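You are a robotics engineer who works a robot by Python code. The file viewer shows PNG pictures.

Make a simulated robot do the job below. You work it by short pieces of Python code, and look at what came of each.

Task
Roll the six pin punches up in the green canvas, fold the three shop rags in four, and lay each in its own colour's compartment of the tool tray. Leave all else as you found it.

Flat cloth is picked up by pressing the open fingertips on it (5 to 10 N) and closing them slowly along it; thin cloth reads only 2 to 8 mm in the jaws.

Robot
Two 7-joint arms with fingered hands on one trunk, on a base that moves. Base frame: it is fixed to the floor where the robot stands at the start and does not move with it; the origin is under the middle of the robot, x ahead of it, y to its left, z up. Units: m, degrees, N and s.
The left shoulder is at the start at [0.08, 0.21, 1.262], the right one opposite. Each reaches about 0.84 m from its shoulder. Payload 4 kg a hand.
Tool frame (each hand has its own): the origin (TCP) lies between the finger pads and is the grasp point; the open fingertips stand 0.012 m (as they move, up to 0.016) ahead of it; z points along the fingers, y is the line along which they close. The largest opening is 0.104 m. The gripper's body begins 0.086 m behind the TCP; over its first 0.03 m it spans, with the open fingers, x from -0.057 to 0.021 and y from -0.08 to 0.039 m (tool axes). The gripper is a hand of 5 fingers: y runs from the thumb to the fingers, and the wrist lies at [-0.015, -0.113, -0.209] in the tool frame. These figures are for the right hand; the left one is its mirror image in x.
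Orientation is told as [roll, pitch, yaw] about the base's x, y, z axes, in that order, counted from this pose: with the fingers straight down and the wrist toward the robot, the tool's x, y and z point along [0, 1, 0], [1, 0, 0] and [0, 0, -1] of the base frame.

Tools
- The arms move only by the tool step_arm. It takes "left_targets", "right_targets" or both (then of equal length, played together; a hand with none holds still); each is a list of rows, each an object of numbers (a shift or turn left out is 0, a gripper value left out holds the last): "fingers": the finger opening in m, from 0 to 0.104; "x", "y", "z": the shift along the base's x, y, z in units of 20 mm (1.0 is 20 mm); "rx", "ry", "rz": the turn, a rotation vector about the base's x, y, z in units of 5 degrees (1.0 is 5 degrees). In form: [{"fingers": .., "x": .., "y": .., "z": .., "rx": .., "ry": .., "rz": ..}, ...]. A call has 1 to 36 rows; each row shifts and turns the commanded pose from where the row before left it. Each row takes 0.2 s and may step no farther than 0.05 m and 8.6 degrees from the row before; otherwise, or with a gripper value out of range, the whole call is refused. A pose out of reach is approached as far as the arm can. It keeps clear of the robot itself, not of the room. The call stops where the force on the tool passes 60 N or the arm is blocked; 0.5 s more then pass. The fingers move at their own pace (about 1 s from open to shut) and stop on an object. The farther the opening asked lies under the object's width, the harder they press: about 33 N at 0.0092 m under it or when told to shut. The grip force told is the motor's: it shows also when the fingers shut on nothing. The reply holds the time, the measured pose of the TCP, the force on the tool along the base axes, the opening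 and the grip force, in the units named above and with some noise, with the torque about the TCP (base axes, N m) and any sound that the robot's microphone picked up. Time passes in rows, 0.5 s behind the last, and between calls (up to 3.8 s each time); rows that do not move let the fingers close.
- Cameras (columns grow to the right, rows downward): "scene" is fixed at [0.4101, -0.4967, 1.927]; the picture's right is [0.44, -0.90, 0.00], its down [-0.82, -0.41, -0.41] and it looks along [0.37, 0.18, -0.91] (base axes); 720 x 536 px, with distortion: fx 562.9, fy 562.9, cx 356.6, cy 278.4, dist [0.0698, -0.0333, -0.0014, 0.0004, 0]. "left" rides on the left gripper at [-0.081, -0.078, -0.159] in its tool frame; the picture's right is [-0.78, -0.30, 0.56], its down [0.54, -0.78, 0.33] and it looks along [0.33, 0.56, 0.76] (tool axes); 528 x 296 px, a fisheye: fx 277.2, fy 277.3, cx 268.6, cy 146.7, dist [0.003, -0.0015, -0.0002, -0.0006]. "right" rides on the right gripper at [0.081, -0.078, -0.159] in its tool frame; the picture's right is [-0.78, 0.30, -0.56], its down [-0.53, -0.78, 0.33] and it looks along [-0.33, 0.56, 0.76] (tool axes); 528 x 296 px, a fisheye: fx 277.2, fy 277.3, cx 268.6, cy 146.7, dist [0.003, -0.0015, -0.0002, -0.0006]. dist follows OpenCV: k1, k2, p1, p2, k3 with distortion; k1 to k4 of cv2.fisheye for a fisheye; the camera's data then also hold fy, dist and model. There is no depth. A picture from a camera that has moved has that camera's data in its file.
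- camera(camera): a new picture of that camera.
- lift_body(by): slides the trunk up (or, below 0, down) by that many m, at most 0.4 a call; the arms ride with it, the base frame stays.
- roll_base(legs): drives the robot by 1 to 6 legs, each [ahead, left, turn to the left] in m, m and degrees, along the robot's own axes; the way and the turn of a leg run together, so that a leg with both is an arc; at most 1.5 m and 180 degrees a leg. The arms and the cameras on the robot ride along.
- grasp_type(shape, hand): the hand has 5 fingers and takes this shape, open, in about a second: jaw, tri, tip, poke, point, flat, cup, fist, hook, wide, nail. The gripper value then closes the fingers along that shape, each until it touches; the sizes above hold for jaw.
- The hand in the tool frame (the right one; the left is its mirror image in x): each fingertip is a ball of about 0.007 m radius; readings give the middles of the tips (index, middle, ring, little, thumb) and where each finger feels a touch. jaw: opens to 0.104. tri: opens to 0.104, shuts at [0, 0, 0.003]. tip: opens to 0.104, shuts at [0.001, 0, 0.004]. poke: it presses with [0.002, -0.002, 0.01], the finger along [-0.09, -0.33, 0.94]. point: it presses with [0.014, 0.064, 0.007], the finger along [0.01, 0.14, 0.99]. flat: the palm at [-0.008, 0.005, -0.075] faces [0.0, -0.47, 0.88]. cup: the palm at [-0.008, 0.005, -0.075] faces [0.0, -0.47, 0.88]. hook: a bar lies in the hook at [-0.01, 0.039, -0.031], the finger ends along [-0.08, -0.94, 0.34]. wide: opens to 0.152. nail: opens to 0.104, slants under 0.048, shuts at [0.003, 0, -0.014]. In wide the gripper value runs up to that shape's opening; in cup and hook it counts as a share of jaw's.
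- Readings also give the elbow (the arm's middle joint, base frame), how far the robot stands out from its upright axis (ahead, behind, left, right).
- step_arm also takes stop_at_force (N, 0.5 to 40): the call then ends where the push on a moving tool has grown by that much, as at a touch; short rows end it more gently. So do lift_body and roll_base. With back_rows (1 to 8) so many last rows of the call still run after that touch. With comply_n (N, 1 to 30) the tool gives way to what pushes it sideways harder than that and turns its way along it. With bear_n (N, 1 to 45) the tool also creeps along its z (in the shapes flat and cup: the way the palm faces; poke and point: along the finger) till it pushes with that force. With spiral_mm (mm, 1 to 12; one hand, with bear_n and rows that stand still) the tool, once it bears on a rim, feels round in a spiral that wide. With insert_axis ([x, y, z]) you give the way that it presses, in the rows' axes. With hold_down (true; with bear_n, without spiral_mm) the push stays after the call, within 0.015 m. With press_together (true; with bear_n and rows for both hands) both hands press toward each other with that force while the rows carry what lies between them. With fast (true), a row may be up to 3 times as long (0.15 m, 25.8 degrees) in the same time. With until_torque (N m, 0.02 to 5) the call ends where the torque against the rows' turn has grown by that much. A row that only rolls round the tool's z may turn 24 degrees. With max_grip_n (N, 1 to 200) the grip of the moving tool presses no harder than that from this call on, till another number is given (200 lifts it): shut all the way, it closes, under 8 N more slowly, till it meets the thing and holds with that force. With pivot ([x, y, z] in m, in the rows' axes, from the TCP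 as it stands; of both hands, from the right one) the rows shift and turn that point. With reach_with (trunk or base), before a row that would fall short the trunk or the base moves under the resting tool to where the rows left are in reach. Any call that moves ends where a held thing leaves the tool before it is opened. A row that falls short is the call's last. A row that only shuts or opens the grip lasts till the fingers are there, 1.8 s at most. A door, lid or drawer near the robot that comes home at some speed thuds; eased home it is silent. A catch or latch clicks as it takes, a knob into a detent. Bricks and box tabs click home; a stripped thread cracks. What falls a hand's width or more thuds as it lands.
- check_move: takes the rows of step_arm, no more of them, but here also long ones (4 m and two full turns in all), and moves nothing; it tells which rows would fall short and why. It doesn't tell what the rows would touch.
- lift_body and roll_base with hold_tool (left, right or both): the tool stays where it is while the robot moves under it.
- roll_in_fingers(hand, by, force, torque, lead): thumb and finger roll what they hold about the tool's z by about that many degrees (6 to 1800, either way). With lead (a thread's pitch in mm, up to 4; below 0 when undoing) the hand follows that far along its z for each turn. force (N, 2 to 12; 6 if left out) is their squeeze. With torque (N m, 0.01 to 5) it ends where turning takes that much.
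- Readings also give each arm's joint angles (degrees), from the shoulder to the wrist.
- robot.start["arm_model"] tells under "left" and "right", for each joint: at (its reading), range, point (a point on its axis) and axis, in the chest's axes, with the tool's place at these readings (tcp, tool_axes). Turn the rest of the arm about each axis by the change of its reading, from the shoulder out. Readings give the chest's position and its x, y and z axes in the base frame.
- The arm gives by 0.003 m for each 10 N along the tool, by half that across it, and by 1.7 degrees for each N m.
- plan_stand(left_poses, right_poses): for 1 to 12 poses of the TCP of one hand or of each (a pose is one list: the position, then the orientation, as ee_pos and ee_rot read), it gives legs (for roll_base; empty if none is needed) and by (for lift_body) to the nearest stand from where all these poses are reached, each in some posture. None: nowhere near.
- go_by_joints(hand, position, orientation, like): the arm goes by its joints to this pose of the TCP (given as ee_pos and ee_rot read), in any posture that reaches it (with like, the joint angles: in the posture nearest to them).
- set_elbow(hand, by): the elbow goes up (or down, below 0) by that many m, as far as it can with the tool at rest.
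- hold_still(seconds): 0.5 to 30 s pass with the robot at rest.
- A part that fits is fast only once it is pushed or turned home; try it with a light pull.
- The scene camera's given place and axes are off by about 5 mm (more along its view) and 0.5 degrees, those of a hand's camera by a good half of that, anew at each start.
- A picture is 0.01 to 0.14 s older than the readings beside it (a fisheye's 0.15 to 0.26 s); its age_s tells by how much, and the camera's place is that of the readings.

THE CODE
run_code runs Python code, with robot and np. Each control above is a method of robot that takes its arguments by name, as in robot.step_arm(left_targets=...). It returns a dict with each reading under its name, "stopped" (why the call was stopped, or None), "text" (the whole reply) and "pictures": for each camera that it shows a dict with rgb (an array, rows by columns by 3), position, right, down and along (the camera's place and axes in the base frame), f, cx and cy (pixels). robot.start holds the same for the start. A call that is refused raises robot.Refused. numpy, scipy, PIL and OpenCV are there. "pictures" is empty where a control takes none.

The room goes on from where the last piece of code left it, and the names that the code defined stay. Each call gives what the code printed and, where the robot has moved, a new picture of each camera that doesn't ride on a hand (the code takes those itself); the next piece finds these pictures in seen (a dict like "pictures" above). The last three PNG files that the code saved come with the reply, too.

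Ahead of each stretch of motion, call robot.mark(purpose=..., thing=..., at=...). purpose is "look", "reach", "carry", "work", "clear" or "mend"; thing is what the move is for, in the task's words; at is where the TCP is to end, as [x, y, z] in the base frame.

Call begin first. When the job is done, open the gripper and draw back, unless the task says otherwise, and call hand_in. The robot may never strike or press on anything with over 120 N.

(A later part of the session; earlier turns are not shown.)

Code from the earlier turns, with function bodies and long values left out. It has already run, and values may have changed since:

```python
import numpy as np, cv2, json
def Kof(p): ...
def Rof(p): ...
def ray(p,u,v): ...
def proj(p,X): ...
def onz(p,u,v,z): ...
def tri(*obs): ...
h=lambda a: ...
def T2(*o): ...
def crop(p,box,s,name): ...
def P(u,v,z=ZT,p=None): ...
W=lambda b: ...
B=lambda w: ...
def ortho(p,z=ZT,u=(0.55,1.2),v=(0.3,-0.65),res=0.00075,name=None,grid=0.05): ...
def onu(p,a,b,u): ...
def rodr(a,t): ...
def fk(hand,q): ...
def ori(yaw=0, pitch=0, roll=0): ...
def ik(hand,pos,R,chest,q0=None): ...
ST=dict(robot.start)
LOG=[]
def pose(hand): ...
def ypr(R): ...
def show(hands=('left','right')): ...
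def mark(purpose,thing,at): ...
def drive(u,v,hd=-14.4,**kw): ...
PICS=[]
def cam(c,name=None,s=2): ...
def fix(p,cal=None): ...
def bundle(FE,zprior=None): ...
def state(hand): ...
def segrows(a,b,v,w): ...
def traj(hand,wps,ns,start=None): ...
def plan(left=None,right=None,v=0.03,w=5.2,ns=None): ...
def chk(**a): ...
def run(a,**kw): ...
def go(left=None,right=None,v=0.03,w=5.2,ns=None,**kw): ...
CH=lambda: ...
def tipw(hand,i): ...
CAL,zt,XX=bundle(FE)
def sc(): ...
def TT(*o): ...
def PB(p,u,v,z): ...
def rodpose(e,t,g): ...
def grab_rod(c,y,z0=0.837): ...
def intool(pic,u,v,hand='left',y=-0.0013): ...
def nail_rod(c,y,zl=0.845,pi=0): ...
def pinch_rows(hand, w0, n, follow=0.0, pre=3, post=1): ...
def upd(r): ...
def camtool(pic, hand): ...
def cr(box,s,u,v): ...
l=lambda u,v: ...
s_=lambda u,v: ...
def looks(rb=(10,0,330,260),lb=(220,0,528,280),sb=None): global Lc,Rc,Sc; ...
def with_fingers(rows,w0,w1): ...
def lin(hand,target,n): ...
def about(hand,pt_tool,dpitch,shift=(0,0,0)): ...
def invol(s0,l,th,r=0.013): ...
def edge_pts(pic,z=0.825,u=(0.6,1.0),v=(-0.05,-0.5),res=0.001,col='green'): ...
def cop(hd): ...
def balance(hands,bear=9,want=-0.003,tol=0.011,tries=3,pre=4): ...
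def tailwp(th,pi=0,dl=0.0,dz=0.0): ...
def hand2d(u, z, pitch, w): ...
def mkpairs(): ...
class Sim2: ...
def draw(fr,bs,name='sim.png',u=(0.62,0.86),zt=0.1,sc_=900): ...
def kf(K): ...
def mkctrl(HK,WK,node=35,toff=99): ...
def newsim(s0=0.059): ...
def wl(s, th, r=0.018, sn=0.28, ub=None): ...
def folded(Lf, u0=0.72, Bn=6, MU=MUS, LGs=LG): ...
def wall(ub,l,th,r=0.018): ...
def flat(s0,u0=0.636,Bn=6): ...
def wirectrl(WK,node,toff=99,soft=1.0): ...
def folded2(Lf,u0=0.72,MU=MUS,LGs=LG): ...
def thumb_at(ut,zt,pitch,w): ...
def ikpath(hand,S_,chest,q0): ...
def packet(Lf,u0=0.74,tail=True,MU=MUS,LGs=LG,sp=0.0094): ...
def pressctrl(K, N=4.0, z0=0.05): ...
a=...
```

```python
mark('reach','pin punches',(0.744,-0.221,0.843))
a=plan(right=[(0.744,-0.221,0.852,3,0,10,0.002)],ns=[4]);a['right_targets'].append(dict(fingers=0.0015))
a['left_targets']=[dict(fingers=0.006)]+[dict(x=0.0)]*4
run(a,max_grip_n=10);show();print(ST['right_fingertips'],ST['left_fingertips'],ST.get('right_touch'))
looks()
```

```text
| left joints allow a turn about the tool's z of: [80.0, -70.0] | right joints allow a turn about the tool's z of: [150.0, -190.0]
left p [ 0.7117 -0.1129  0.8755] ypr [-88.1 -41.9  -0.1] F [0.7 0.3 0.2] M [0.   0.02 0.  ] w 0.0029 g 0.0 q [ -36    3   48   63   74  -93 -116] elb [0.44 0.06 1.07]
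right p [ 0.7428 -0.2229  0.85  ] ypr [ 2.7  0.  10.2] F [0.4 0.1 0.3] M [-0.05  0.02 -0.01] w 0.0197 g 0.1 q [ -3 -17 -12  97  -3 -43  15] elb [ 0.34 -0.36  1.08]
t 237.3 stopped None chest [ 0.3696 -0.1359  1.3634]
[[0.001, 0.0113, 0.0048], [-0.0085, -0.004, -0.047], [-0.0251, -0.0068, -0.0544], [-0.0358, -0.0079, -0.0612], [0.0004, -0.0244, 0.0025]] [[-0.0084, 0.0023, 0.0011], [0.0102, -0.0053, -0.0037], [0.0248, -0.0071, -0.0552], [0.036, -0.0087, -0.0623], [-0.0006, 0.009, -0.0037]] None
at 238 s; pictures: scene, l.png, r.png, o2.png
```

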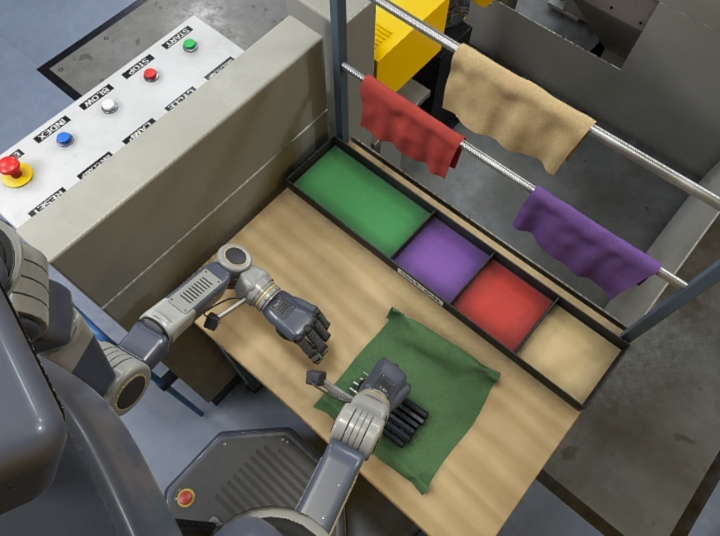

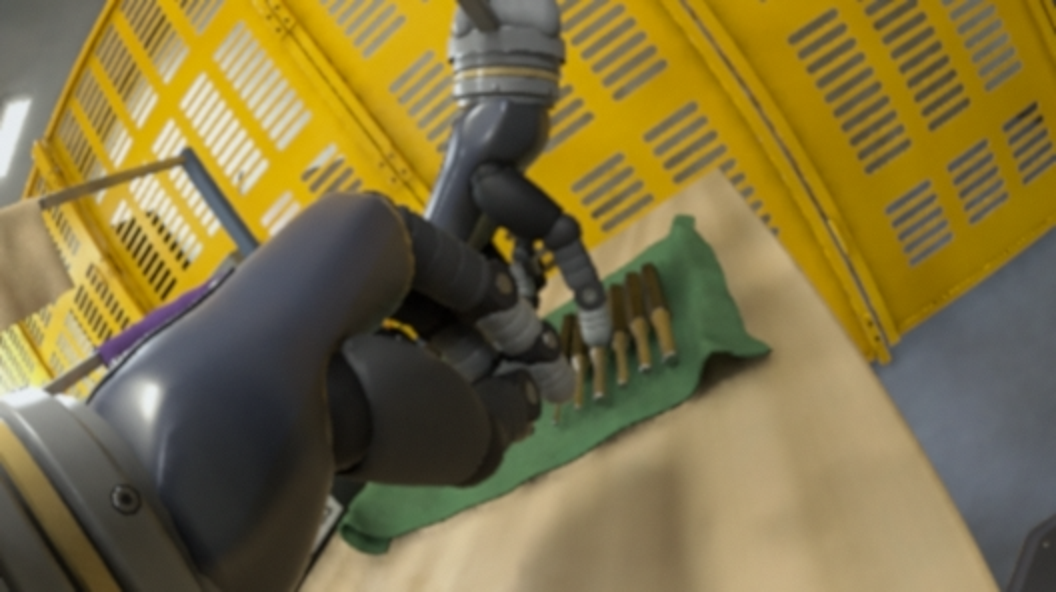

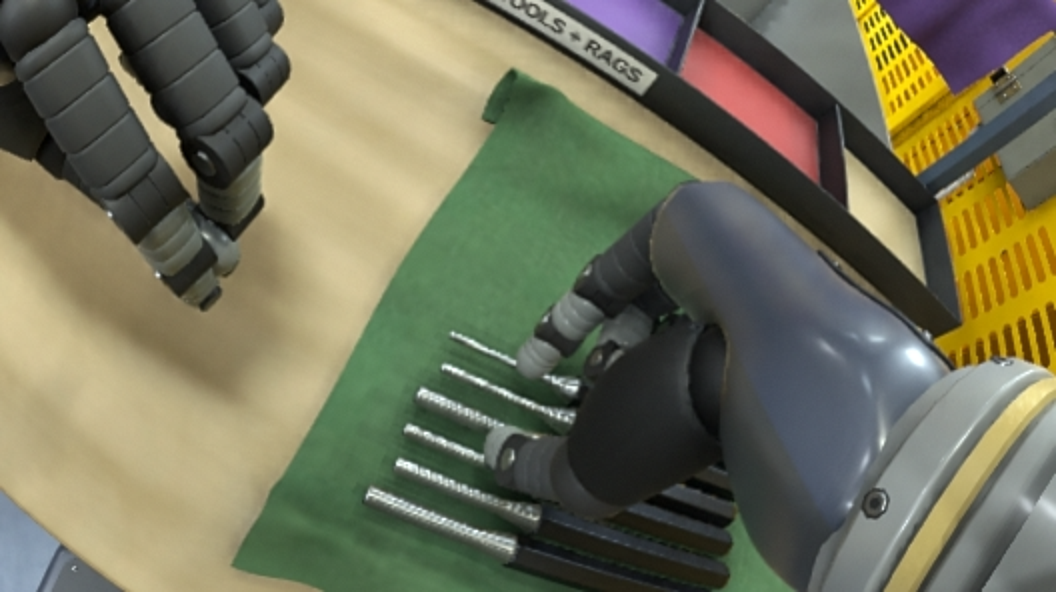

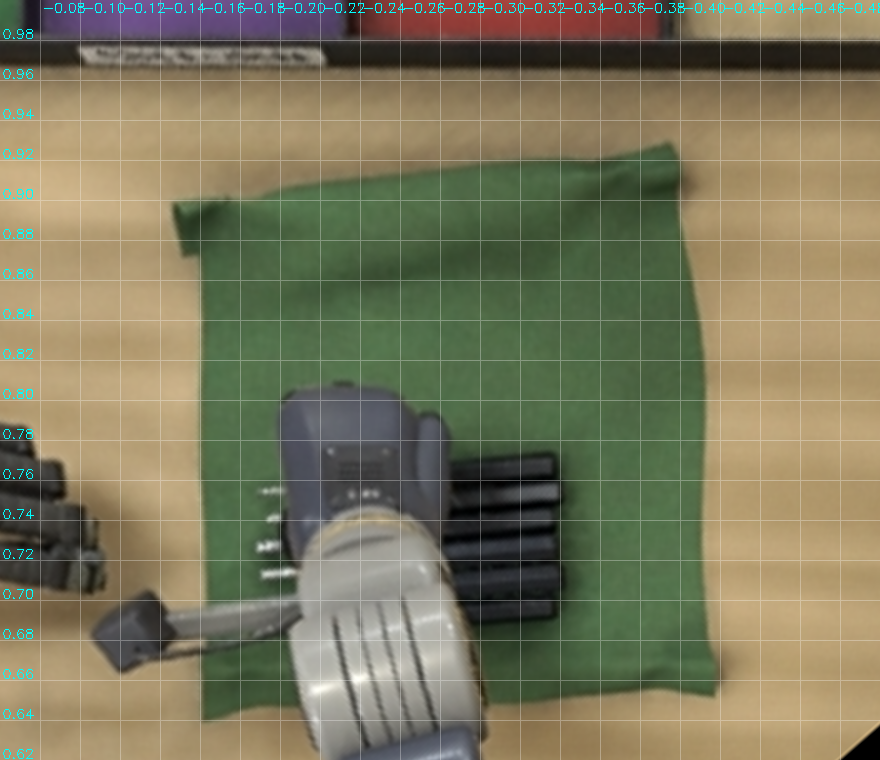

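```python
def tipwp(P,off,yaw,pitch,roll,f=None):
    p=np.array(P)-ori(yaw,pitch,roll)@np.array(off)
    return (*p,yaw,pitch,roll)+((f,) if f is not None else ())
IDX=(0.001,0.024,0.0045)
mark('work','pin punches',(0.797,-0.218,0.84))
wps=[tipwp((0.7500,-0.221,0.8455),IDX,3,9,10,0.034),tipwp((0.7506,-0.221,0.8390),IDX,3,9,10),tipwp((0.757,-0.2207,0.8358),IDX,3,9,10)]
a=plan(right=wps,ns=[5,3,4]);run(a,max_grip_n=25);show(['right']);print(ST['right_fingertips'],ST.get('right_touch'))
Rc=cam('right');crop(Rc,(150,110,380,296),5,'c1.png')
```

```text
| right joints allow a turn about the tool's z of: [140.0, -190.0]
right p [ 0.7338 -0.2251  0.8439] ypr [ 3.1  9.  10.1] F [0.1 0.3 0.6] M [-0.    0.01  0.01] w 0.034 g 0.1 q [ -3 -12 -12  96   0 -55  15] elb [ 0.36 -0.36  1.07]
t 240.8 stopped None chest [ 0.3696 -0.1359  1.3634]
[[-0.0004, 0.0237, 0.0049], [-0.0085, -0.004, -0.047], [-0.0251, -0.0068, -0.0544], [-0.0374, -0.0082, -0.0616], [0.0004, -0.0244, 0.0025]] None
at 241 s; pictures: scene, c1.png
```

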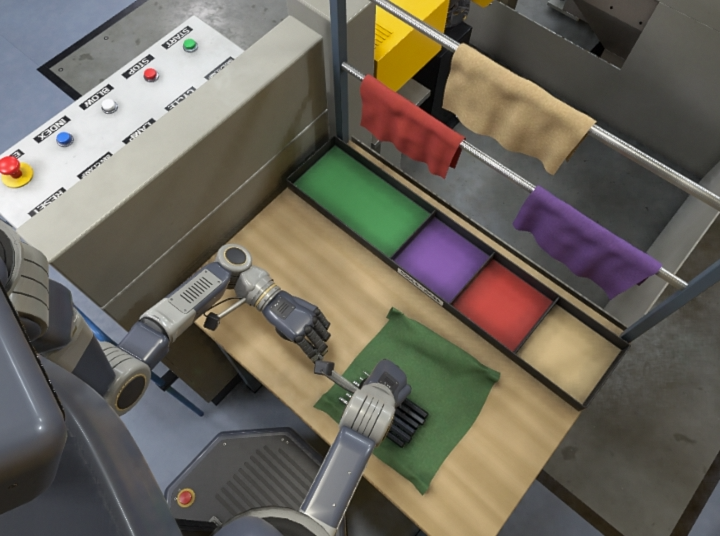

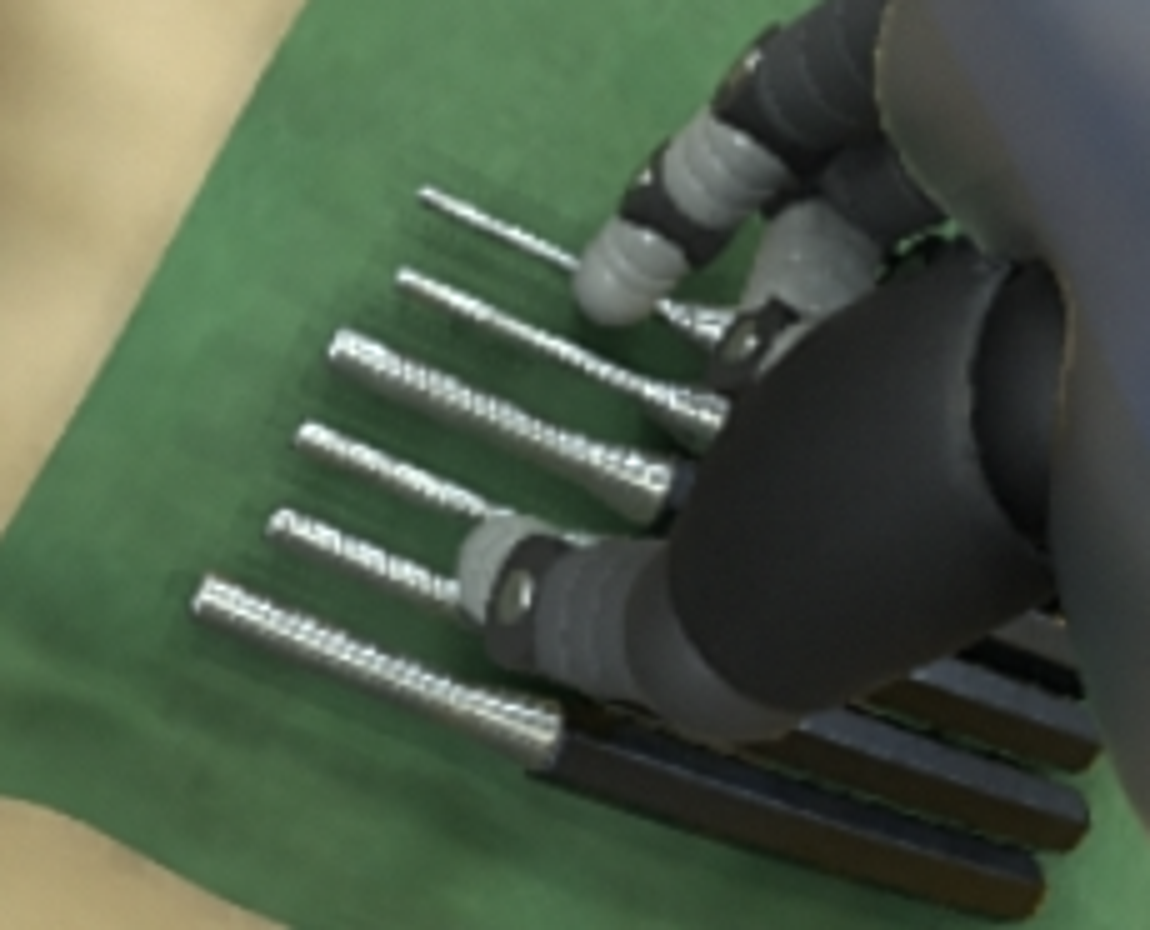

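```python
R1=Rc;Lc=cam('left')
ortho(fix(Rc),z=0.8335,u=(0.66,0.80),v=(-0.15,-0.35),res=0.0002,name='o3.png',grid=0.01)
crop(Lc,(250,120,380,230),8,'c2.png')
p,R=pose('right');print([np.round(p+R@np.array(t),4) for t in ST['right_fingertips']])
# pin tips from the right and left cameras
rb=(150,110,380,296)
for nm,(x,y) in dict(p6=(420,192),p5=(398,276),p4=(333,345),p1=(197,597)).items():
    print(nm,[PB(Rc,*cr(rb,5,x,y),z)[:2] for z in (0.828,0.831,0.8335)])
```

```text
[array([ 0.7564, -0.2234,  0.8354]), array([ 0.7378, -0.2415,  0.8888]), array([ 0.7367, -0.2592,  0.8935]), array([ 0.7368, -0.2726,  0.8986]), array([ 0.7093, -0.2256,  0.8454])]
p6 [array([ 0.7568, -0.1906]), array([ 0.7556, -0.1904]), array([ 0.7546, -0.1902])]
p5 [array([ 0.743, -0.194]), array([ 0.742 , -0.1937]), array([ 0.7412, -0.1935])]
p4 [array([ 0.7284, -0.1904]), array([ 0.7276, -0.1901]), array([ 0.727, -0.19 ])]
p1 [array([ 0.6857, -0.1903]), array([ 0.6855, -0.1901]), array([ 0.6854, -0.1899])]
at 241 s; pictures: o3.png, c2.png
```

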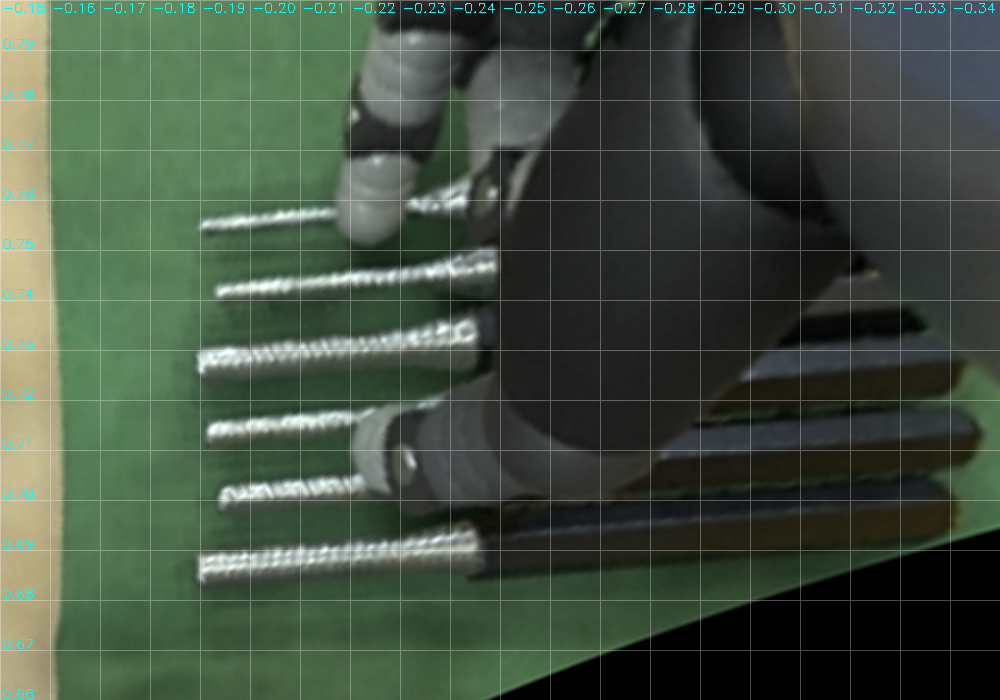

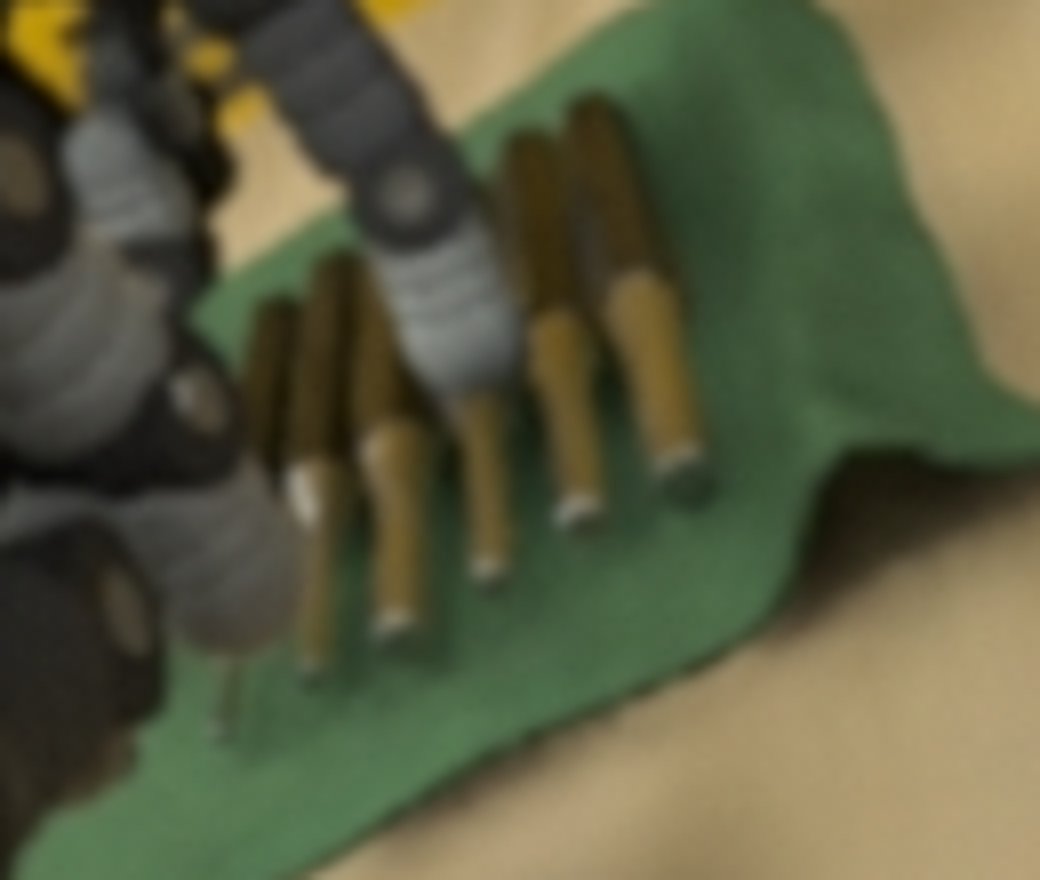

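```python
lb=(250,120,380,230)
for nm,rp,lp in (('p1',(200,597),(685,478)),('p2',(275,522),(578,515)),('p3',(300,435),(490,573)),('p4',(335,345),(397,625)),('p5',(399,276),(312,668)),('p6',(421,192),(218,730))):
    print(nm,TT((Rc,*cr(rb,5,*rp)),(Lc,*cr(lb,8,*lp))))
print('thumb',TT((Rc,*cr(rb,5,520,570)),(Lc,*cr(lb,8,470,340))))
print('corner',TT((PICS[-7] if False else Rc,*cr(rb,5,520,570)),(Lc,*cr(lb,8,470,340))))
for t in (ST['right_fingertips'][0],ST['right_fingertips'][4]):
    X=W(p+R@np.array(t));q=proj(fix(Lc),X[None])[0];q2=proj(fix(Rc),X[None])[0];print((q[0]+0.5-250)*8,(q[1]+0.5-120)*8,(q2[0]+0.5-150)*5,(q2[1]+0.5-110)*5)
print(CAL)
```

```text
p1 (array([ 0.688 , -0.1902,  0.8281]), [0.0022, 0.0022])
p2 (array([ 0.7029, -0.1946,  0.8287]), [0.0023, 0.0023])
p3 (array([ 0.7159, -0.1918,  0.8289]), [0.0021, 0.0021])
p4 (array([ 0.7298, -0.19  ,  0.8295]), [0.0017, 0.0017])
p5 (array([ 0.7446, -0.1936,  0.8282]), [0.0016, 0.0016])
p6 (array([ 0.7588, -0.1901,  0.8282]), [0.002, 0.002])
thumb (array([ 0.7109, -0.2263,  0.8444]), [0.0019, 0.0019])
corner (array([ 0.7109, -0.2263,  0.8444]), [0.0019, 0.0019])
253.3218588208806 551.1838999263264 613.3152054927291 289.4396358444254
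488.94886923789227 326.39997434487987 516.6850503910669 565.333745656096
{'scene': array([-0.0059, -0.0035,  0.0033, -0.0034, -0.0025,  0.0005]), 'left': array([ 0.0001, -0.    ,  0.0032,  0.0005,  0.0005,  0.0085]), 'right': array([ 0.0005,  0.0022, -0.0056,  0.0009,  0.0035,  0.0024])}
at 241 s; pictures: none, as the robot has not moved
```

```python
wps=[tipwp((0.7532,-0.222,0.8338),IDX,3,9,10),tipwp((0.760,-0.2215,0.8305),IDX,3,9,10),tipwp((0.7865,-0.220,0.8305),IDX,3,9,10)]
a=plan(right=wps,ns=[2,3,6]);run(a);show(['right']);print(ST['right_fingertips'],ST.get('right_touch'))
Rc=cam('right');Lc=cam('left');crop(Rc,(150,110,380,296),5,'c1.png');crop(Lc,(230,120,380,250),7,'c2.png')
ortho(fix(Rc),z=0.8287,u=(0.66,0.84),v=(-0.15,-0.35),res=0.0002,name='o3.png',grid=0.01)
p,R=pose('right');print([np.round(p+R@np.array(t),4) for t in ST['right_fingertips']])
```

```text
| right_touch: [-, -, -, -, [-0.0057, -0.0279, 0.0117]] | right joints allow a turn about the tool's z of: [160.0, -180.0]
right p [ 0.7627 -0.2217  0.8392] ypr [ 3.1  9.  10.1] F [-0.2  0.3  0.6] M [-0.02  0.01  0.02] w 0.0339 g 0.1 q [ -3  -6 -12  91   2 -55  15] elb [ 0.39 -0.35  1.07]
t 243.3 stopped None chest [ 0.3697 -0.1359  1.3635]
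[[-0.0004, 0.0237, 0.0049], [-0.0085, -0.004, -0.047], [-0.0251, -0.0068, -0.0544], [-0.0374, -0.0082, -0.0616], [0.0004, -0.0244, 0.0025]] [None, None, None, None, [-0.0057, -0.0279, 0.0117]]
[array([ 0.7853, -0.22  ,  0.8307]), array([ 0.7666, -0.2381,  0.8841]), array([ 0.7655, -0.2558,  0.8888]), array([ 0.7656, -0.2692,  0.8939]), array([ 0.7382, -0.2222,  0.8407])]
at 243 s; pictures: scene, c1.png, c2.png, o3.png
```

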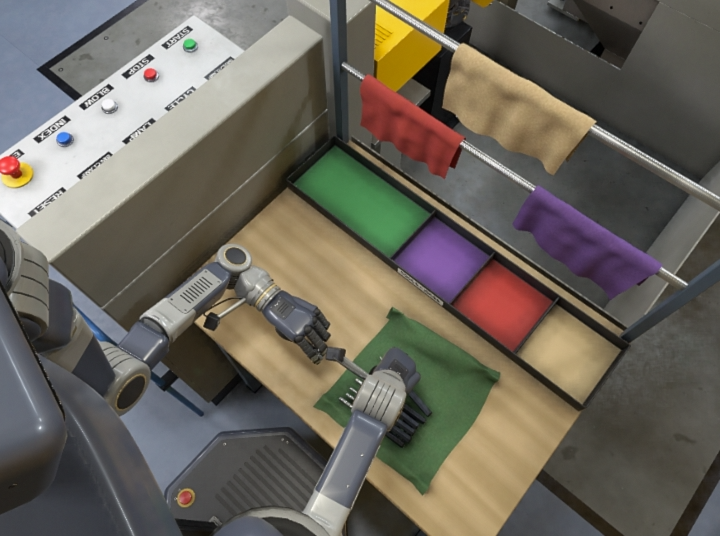

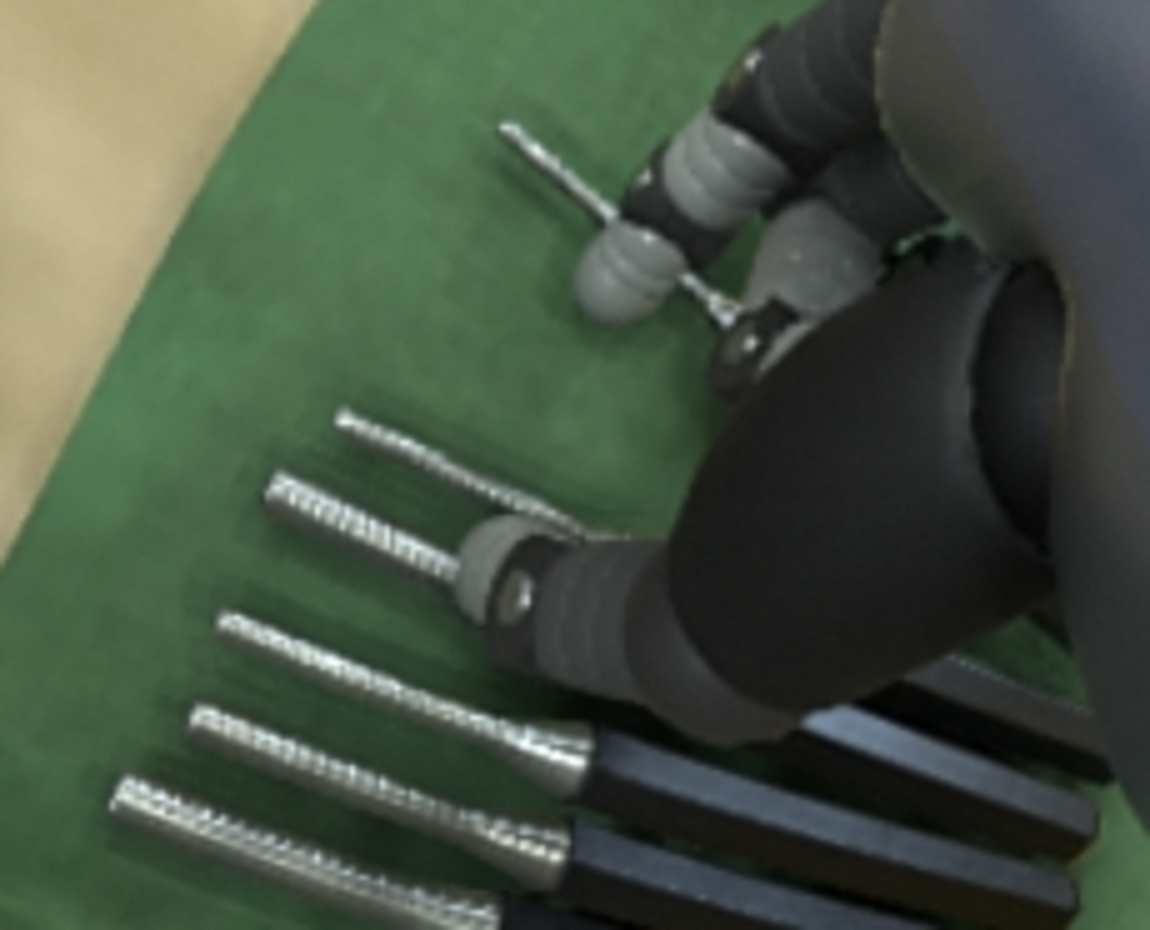

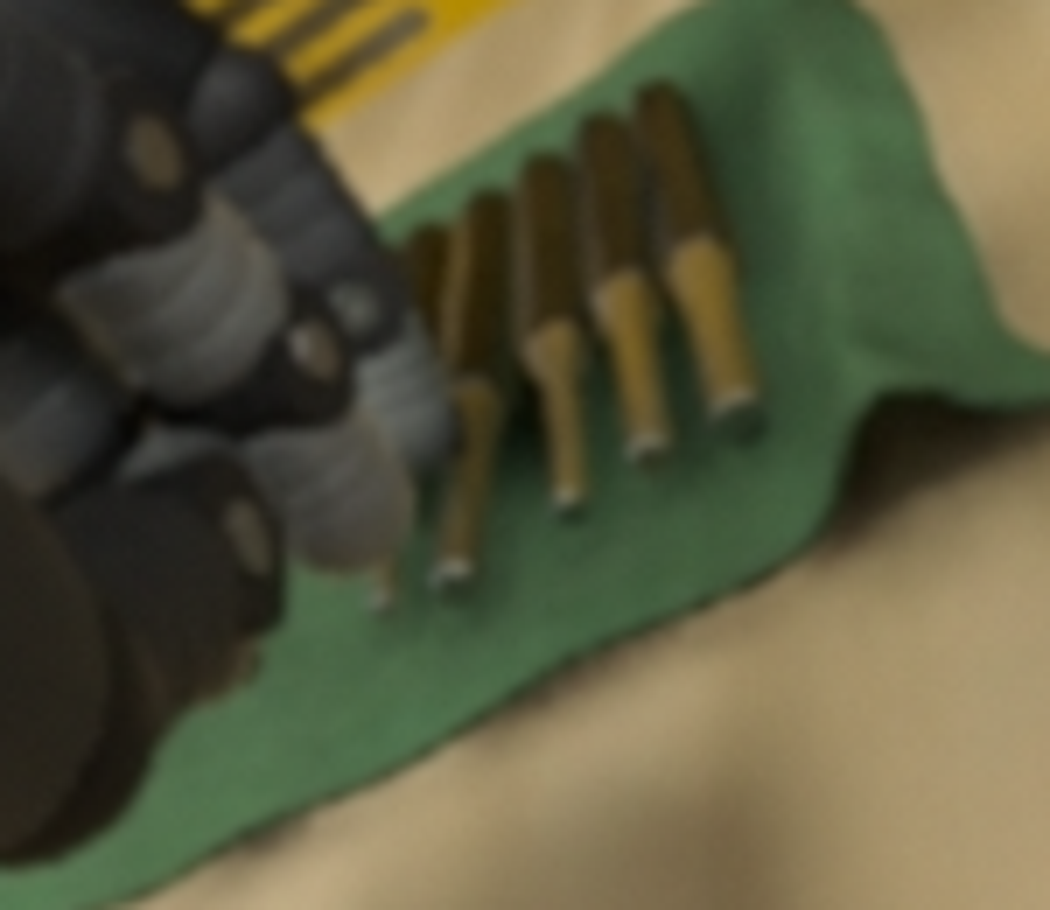

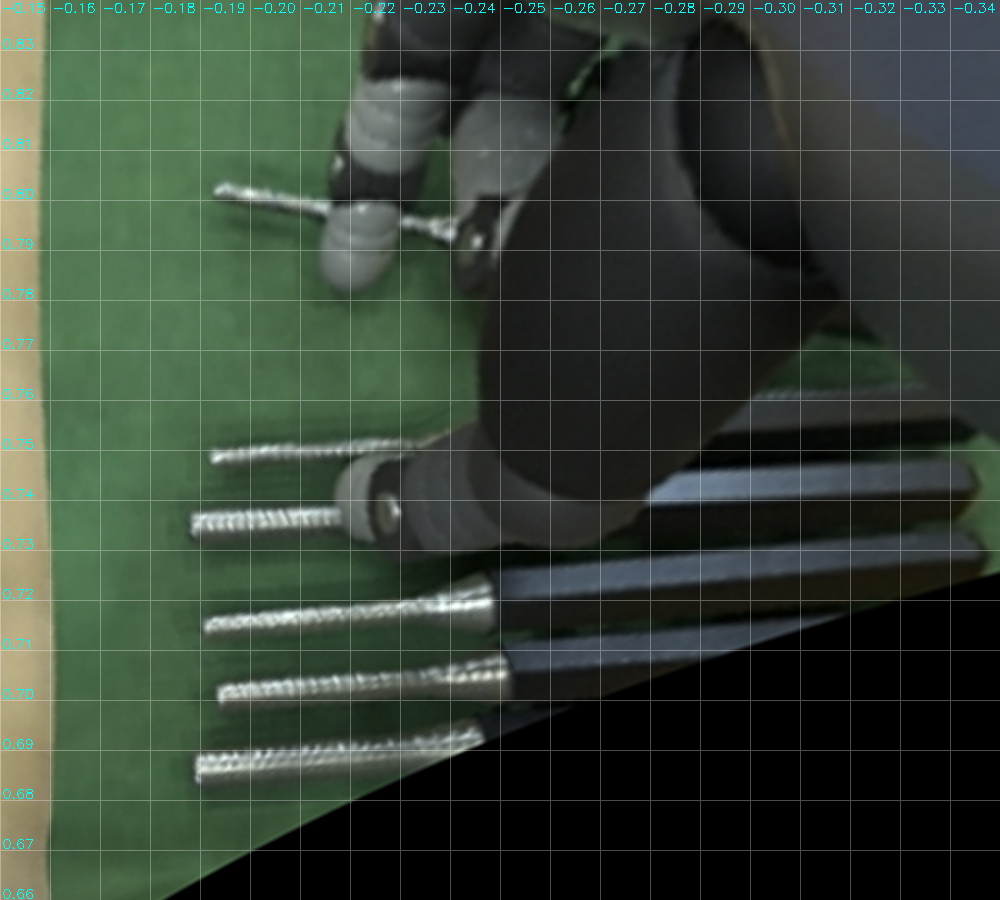

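```python
THB=(0.0,-0.0244,0.0025)
def thwp(P,pi_): return tipwp(P,THB,3,pi_,10)
wps=[thwp((0.7445,-0.222,0.8395),7.5),thwp((0.7462,-0.222,0.8358),3),thwp((0.753,-0.2215,0.8335),0.5),thwp((0.769,-0.224,0.8332),0),thwp((0.773,-0.25,0.8332),0),thwp((0.775,-0.285,0.8332),0)]
a=plan(right=wps,ns=[2,2,2,4,3,5]);run(a);show(['right']);print(ST['right_fingertips'],ST.get('right_touch'))
looks()
ortho(fix(Rc),z=0.8287,u=(0.66,0.88),v=(-0.15,-0.39),res=0.00025,name='o3.png',grid=0.01)
```

```text
| right joints allow a turn about the tool's z of: [170.0, -180.0]
right p [ 0.8018 -0.2846  0.8363] ypr [ 3.   0.1 10. ] F [-1.1 -0.3 -0.9] M [ 0.    0.   -0.06] w 0.035 g 0.1 q [  1  -7  -2  88  13 -44  -5] elb [ 0.39 -0.35  1.07]
t 247.2 stopped None chest [ 0.3699 -0.1361  1.3634]
[[-0.0004, 0.0237, 0.0049], [-0.0085, -0.004, -0.047], [-0.0251, -0.0068, -0.0544], [-0.0374, -0.0082, -0.0616], [-0.0006, -0.0258, 0.0031]] None
at 247 s; pictures: scene, r.png, o2.png, o3.png
```

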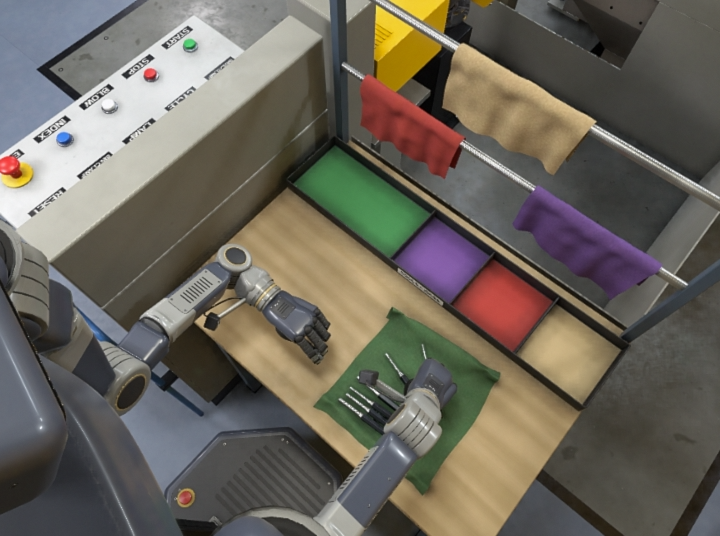

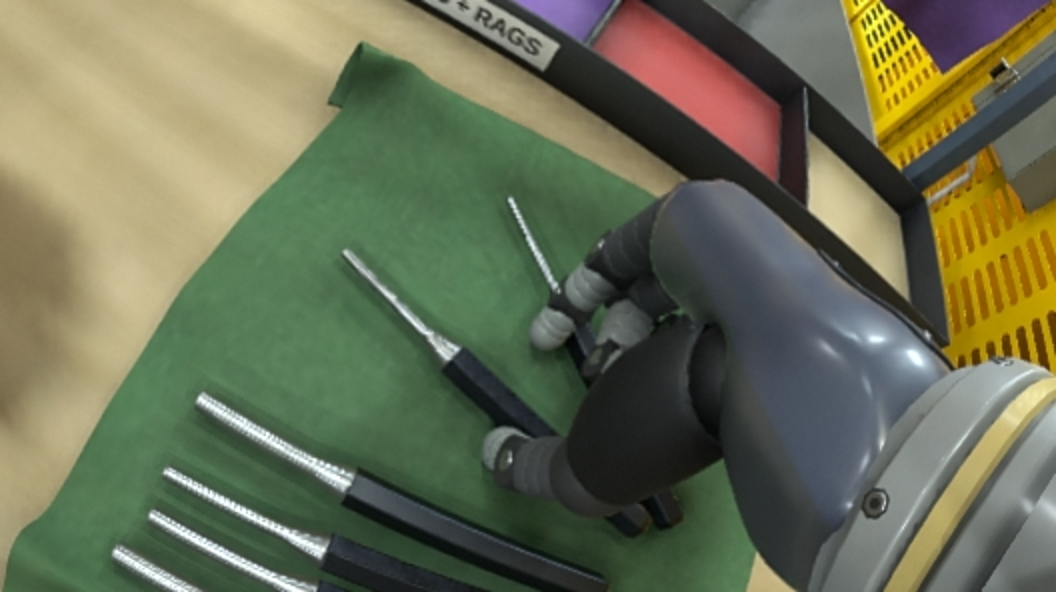

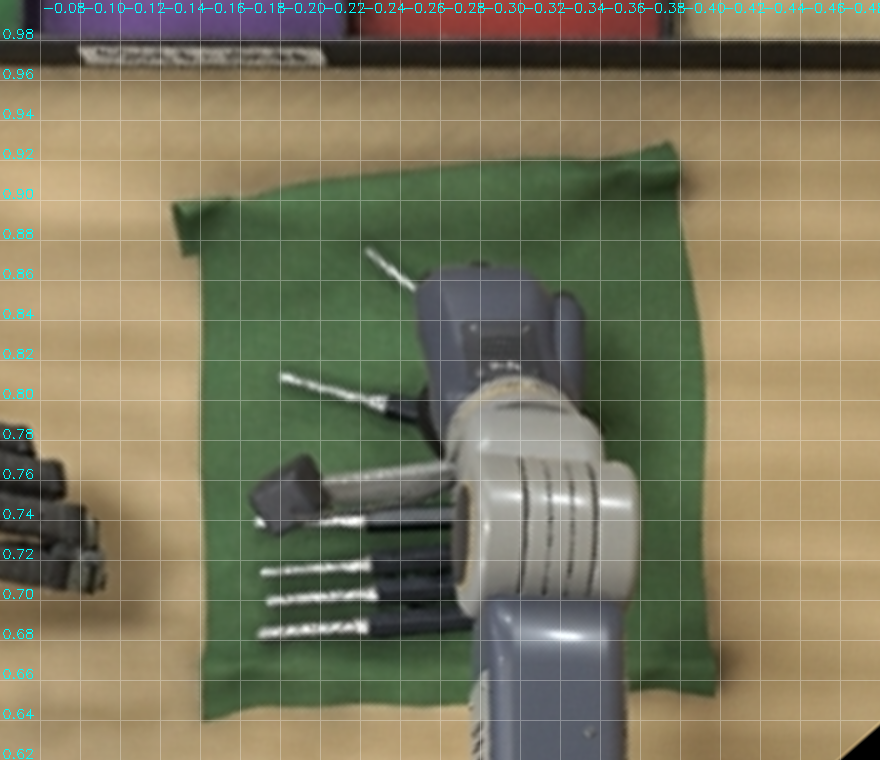

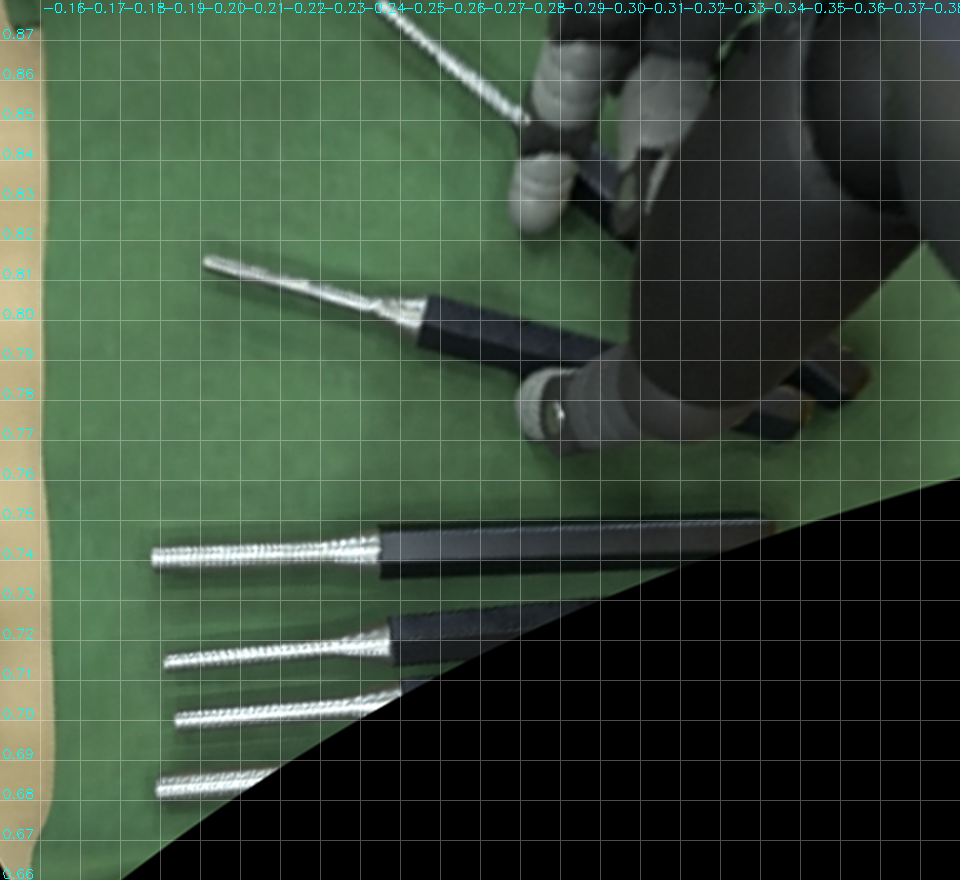

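```python
mark('reach','pin punches',(0.7155,-0.266,0.835))
lt=lambda z,v=-0.172: tipwp((0.712,v,z),(0,-0.017,0.003),-88,-42,0)
a=plan(left=[lt(0.862,-0.135)+(0.02,),lt(0.852,-0.160),lt(0.843,-0.170),lt(0.837,-0.172)],
       right=[(0.800,-0.2846,0.853,3,0,10),(0.755,-0.274,0.860,3,0,10,0.078),(0.7155,-0.266,0.853,3,0,10),(0.7155,-0.266,0.8348,3,0,10)],ns=[3,3,4,4])
chk(**a);run(a);show();print(ST['right_fingertips'],ST.get('right_touch'),ST['left_fingertips'])
looks()
```

```text
14 rows: every row is in reach
left fingertips at the last pose, as now bent (base frame): [[0.636, -0.357, 0.852], [0.656, -0.353, 0.852], [0.678, -0.321, 0.888], [0.69, -0.318, 0.892], [0.643, -0.36, 0.861]]
right fingertips at the last pose, as now bent (base frame): [[0.649, -0.439, 0.83], [0.618, -0.451, 0.879], [0.611, -0.467, 0.884], [0.608, -0.479, 0.889], [0.6, -0.429, 0.831]]
  | left joints allow a turn about the tool's z of: [80.0, -60.0] | right joints allow a turn about the tool's z of: [130.0, -180.0]
left p [ 0.7134 -0.1854  0.8514] ypr [-88.1 -41.9  -0.1] F [ 0.4 -0.2  0. ] M [-0.   -0.02 -0.01] w 0.0102 g 0.1 q [ -42    6   42   56   79  -80 -119] elb [0.45 0.05 1.06]
right p [ 0.7137 -0.2673  0.8342] ypr [ 3.1  0.1 10. ] F [ 0.1 -0.6 -0.2] M [ 0.01  0.   -0.03] w 0.078 g 0.1 q [  0 -24  -5  99   9 -38  -1] elb [ 0.31 -0.35  1.09]
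t 250.4 stopped None chest [ 0.3695 -0.1362  1.3634]
[[0.0, 0.0459, 0.0041], [-0.0085, -0.004, -0.047], [-0.0251, -0.0068, -0.0544], [-0.0374, -0.0082, -0.0616], [0.0002, -0.0467, 0.0029]] None [[-0.0091, 0.003, 0.0001], [0.01, -0.003, -0.0063], [0.0248, -0.0071, -0.0552], [0.036, -0.0087, -0.0623], [-0.0015, 0.0088, -0.0056]]
at 251 s; pictures: scene, l.png, r.png, o2.png
```

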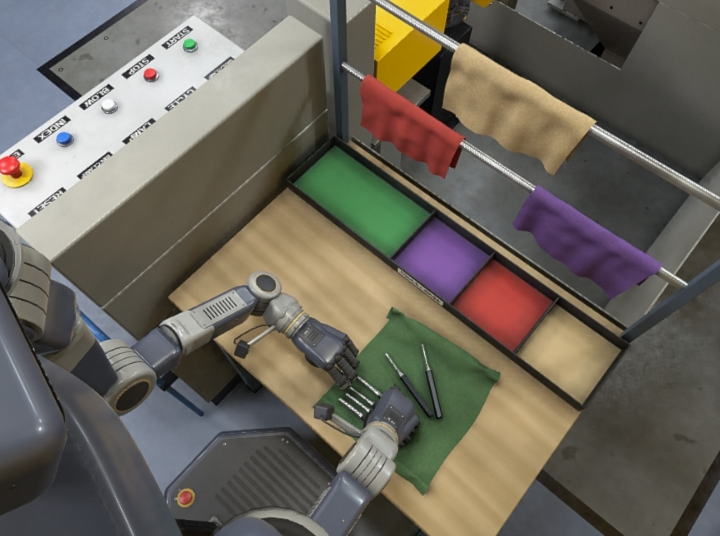

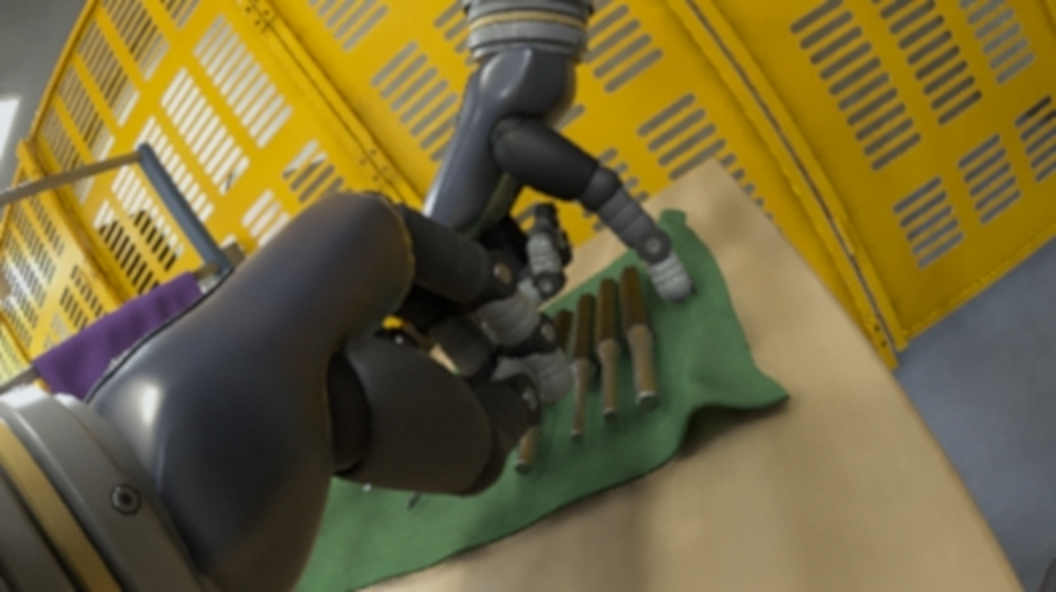

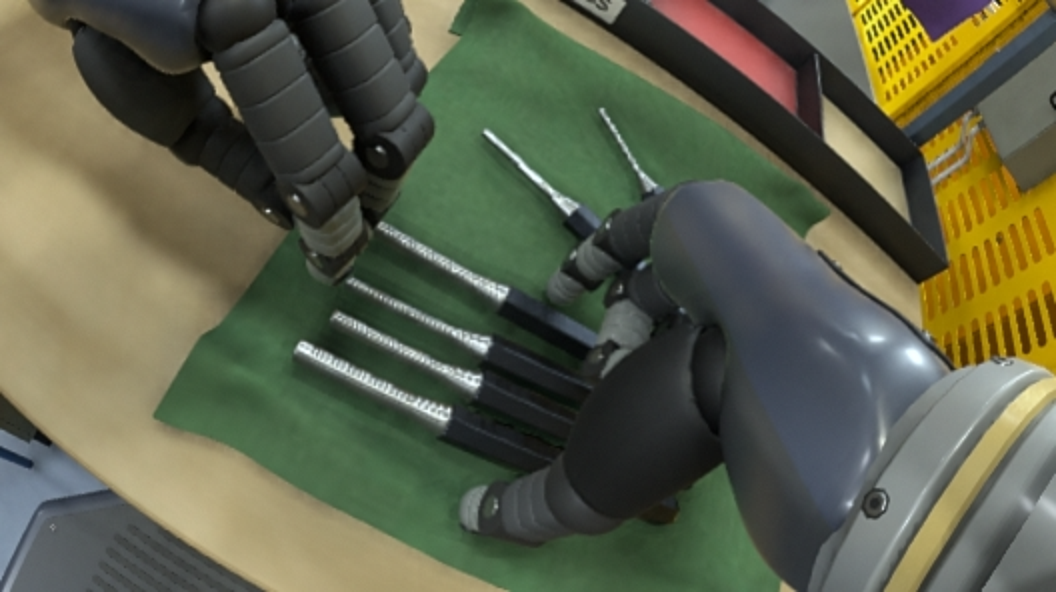

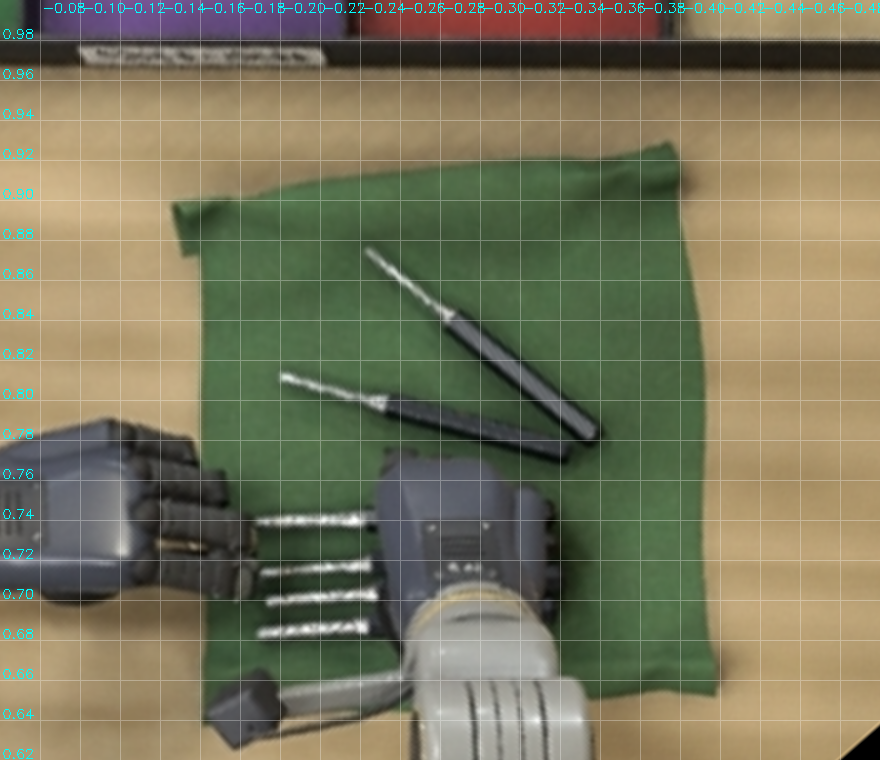

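```python
mark('work','green canvas',(0.713,-0.173,0.829))
go(left=[(0.713,-0.1735,0.836,-88,-42,0)],ns=[4])
r=run(dict(left_targets=lin('left',(0.713,-0.1735,0.825,-88,-42,0),6)),stop_at_force=4);show(['left']);print(ST.get('left_touch'))
mark('work','pin punches',(0.713,-0.267,0.834))
rows=with_fingers(lin('right',(0.7135,-0.2673,0.8342,3,0,10),6),0.078,0.046)+[dict(x=0.0)]
run(dict(right_targets=rows),max_grip_n=8);show();print(ST['right_fingertips'],ST.get('right_touch'))
looks()
```

```text
| left joints allow a turn about the tool's z of: [70.0, -70.0]
  | left joints allow a turn about the tool's z of: [70.0, -120.0]
left p [ 0.7139 -0.1737  0.8256] ypr [-88.  -42.2  -0.3] F [-2.1  0.7  2.1] M [-0.   -0.03  0.01] w 0.0107 g 0.1 q [ -40   10   48   47   72  -84 -125] elb [0.47 0.04 1.06]
t 254.0 stopped None chest [ 0.3687 -0.1368  1.3622]
None
  | right_touch: [[-0.0005, 0.027, 0.0065], -, -, -, [-0.0006, -0.0271, 0.005]] | right joints allow a turn about the tool's z of: [130.0, -180.0]
left p [ 0.7168 -0.1775  0.8363] ypr [-88.8 -43.    0.7] F [ 0.5 -7.4 24.9] M [0.08 0.12 0.02] w 0.0217 g 0.1 q [ -41    9   48   49   73  -84 -124] elb [0.47 0.04 1.07]
right p [ 0.7122 -0.2695  0.8347] ypr [ 3.1 -0.4  9.5] F [1.1 0.2 1.9] M [ 0.04 -0.04  0.01] w 0.0486 g 8.3 q [  0 -24  -5  99   9 -37  -1] elb [ 0.31 -0.35  1.1 ]
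t 257.5 stopped None chest [ 0.3671 -0.1388  1.363 ]
[[-0.0004, 0.0318, 0.0044], [-0.0087, -0.0022, -0.0574], [-0.0247, -0.0075, -0.0643], [-0.0354, -0.0075, -0.0687], [-0.0004, -0.0337, 0.0036]] [[-0.0005, 0.027, 0.0065], None, None, None, [-0.0006, -0.0271, 0.005]]
at 258 s; pictures: scene, l.png, r.png, o2.png
```

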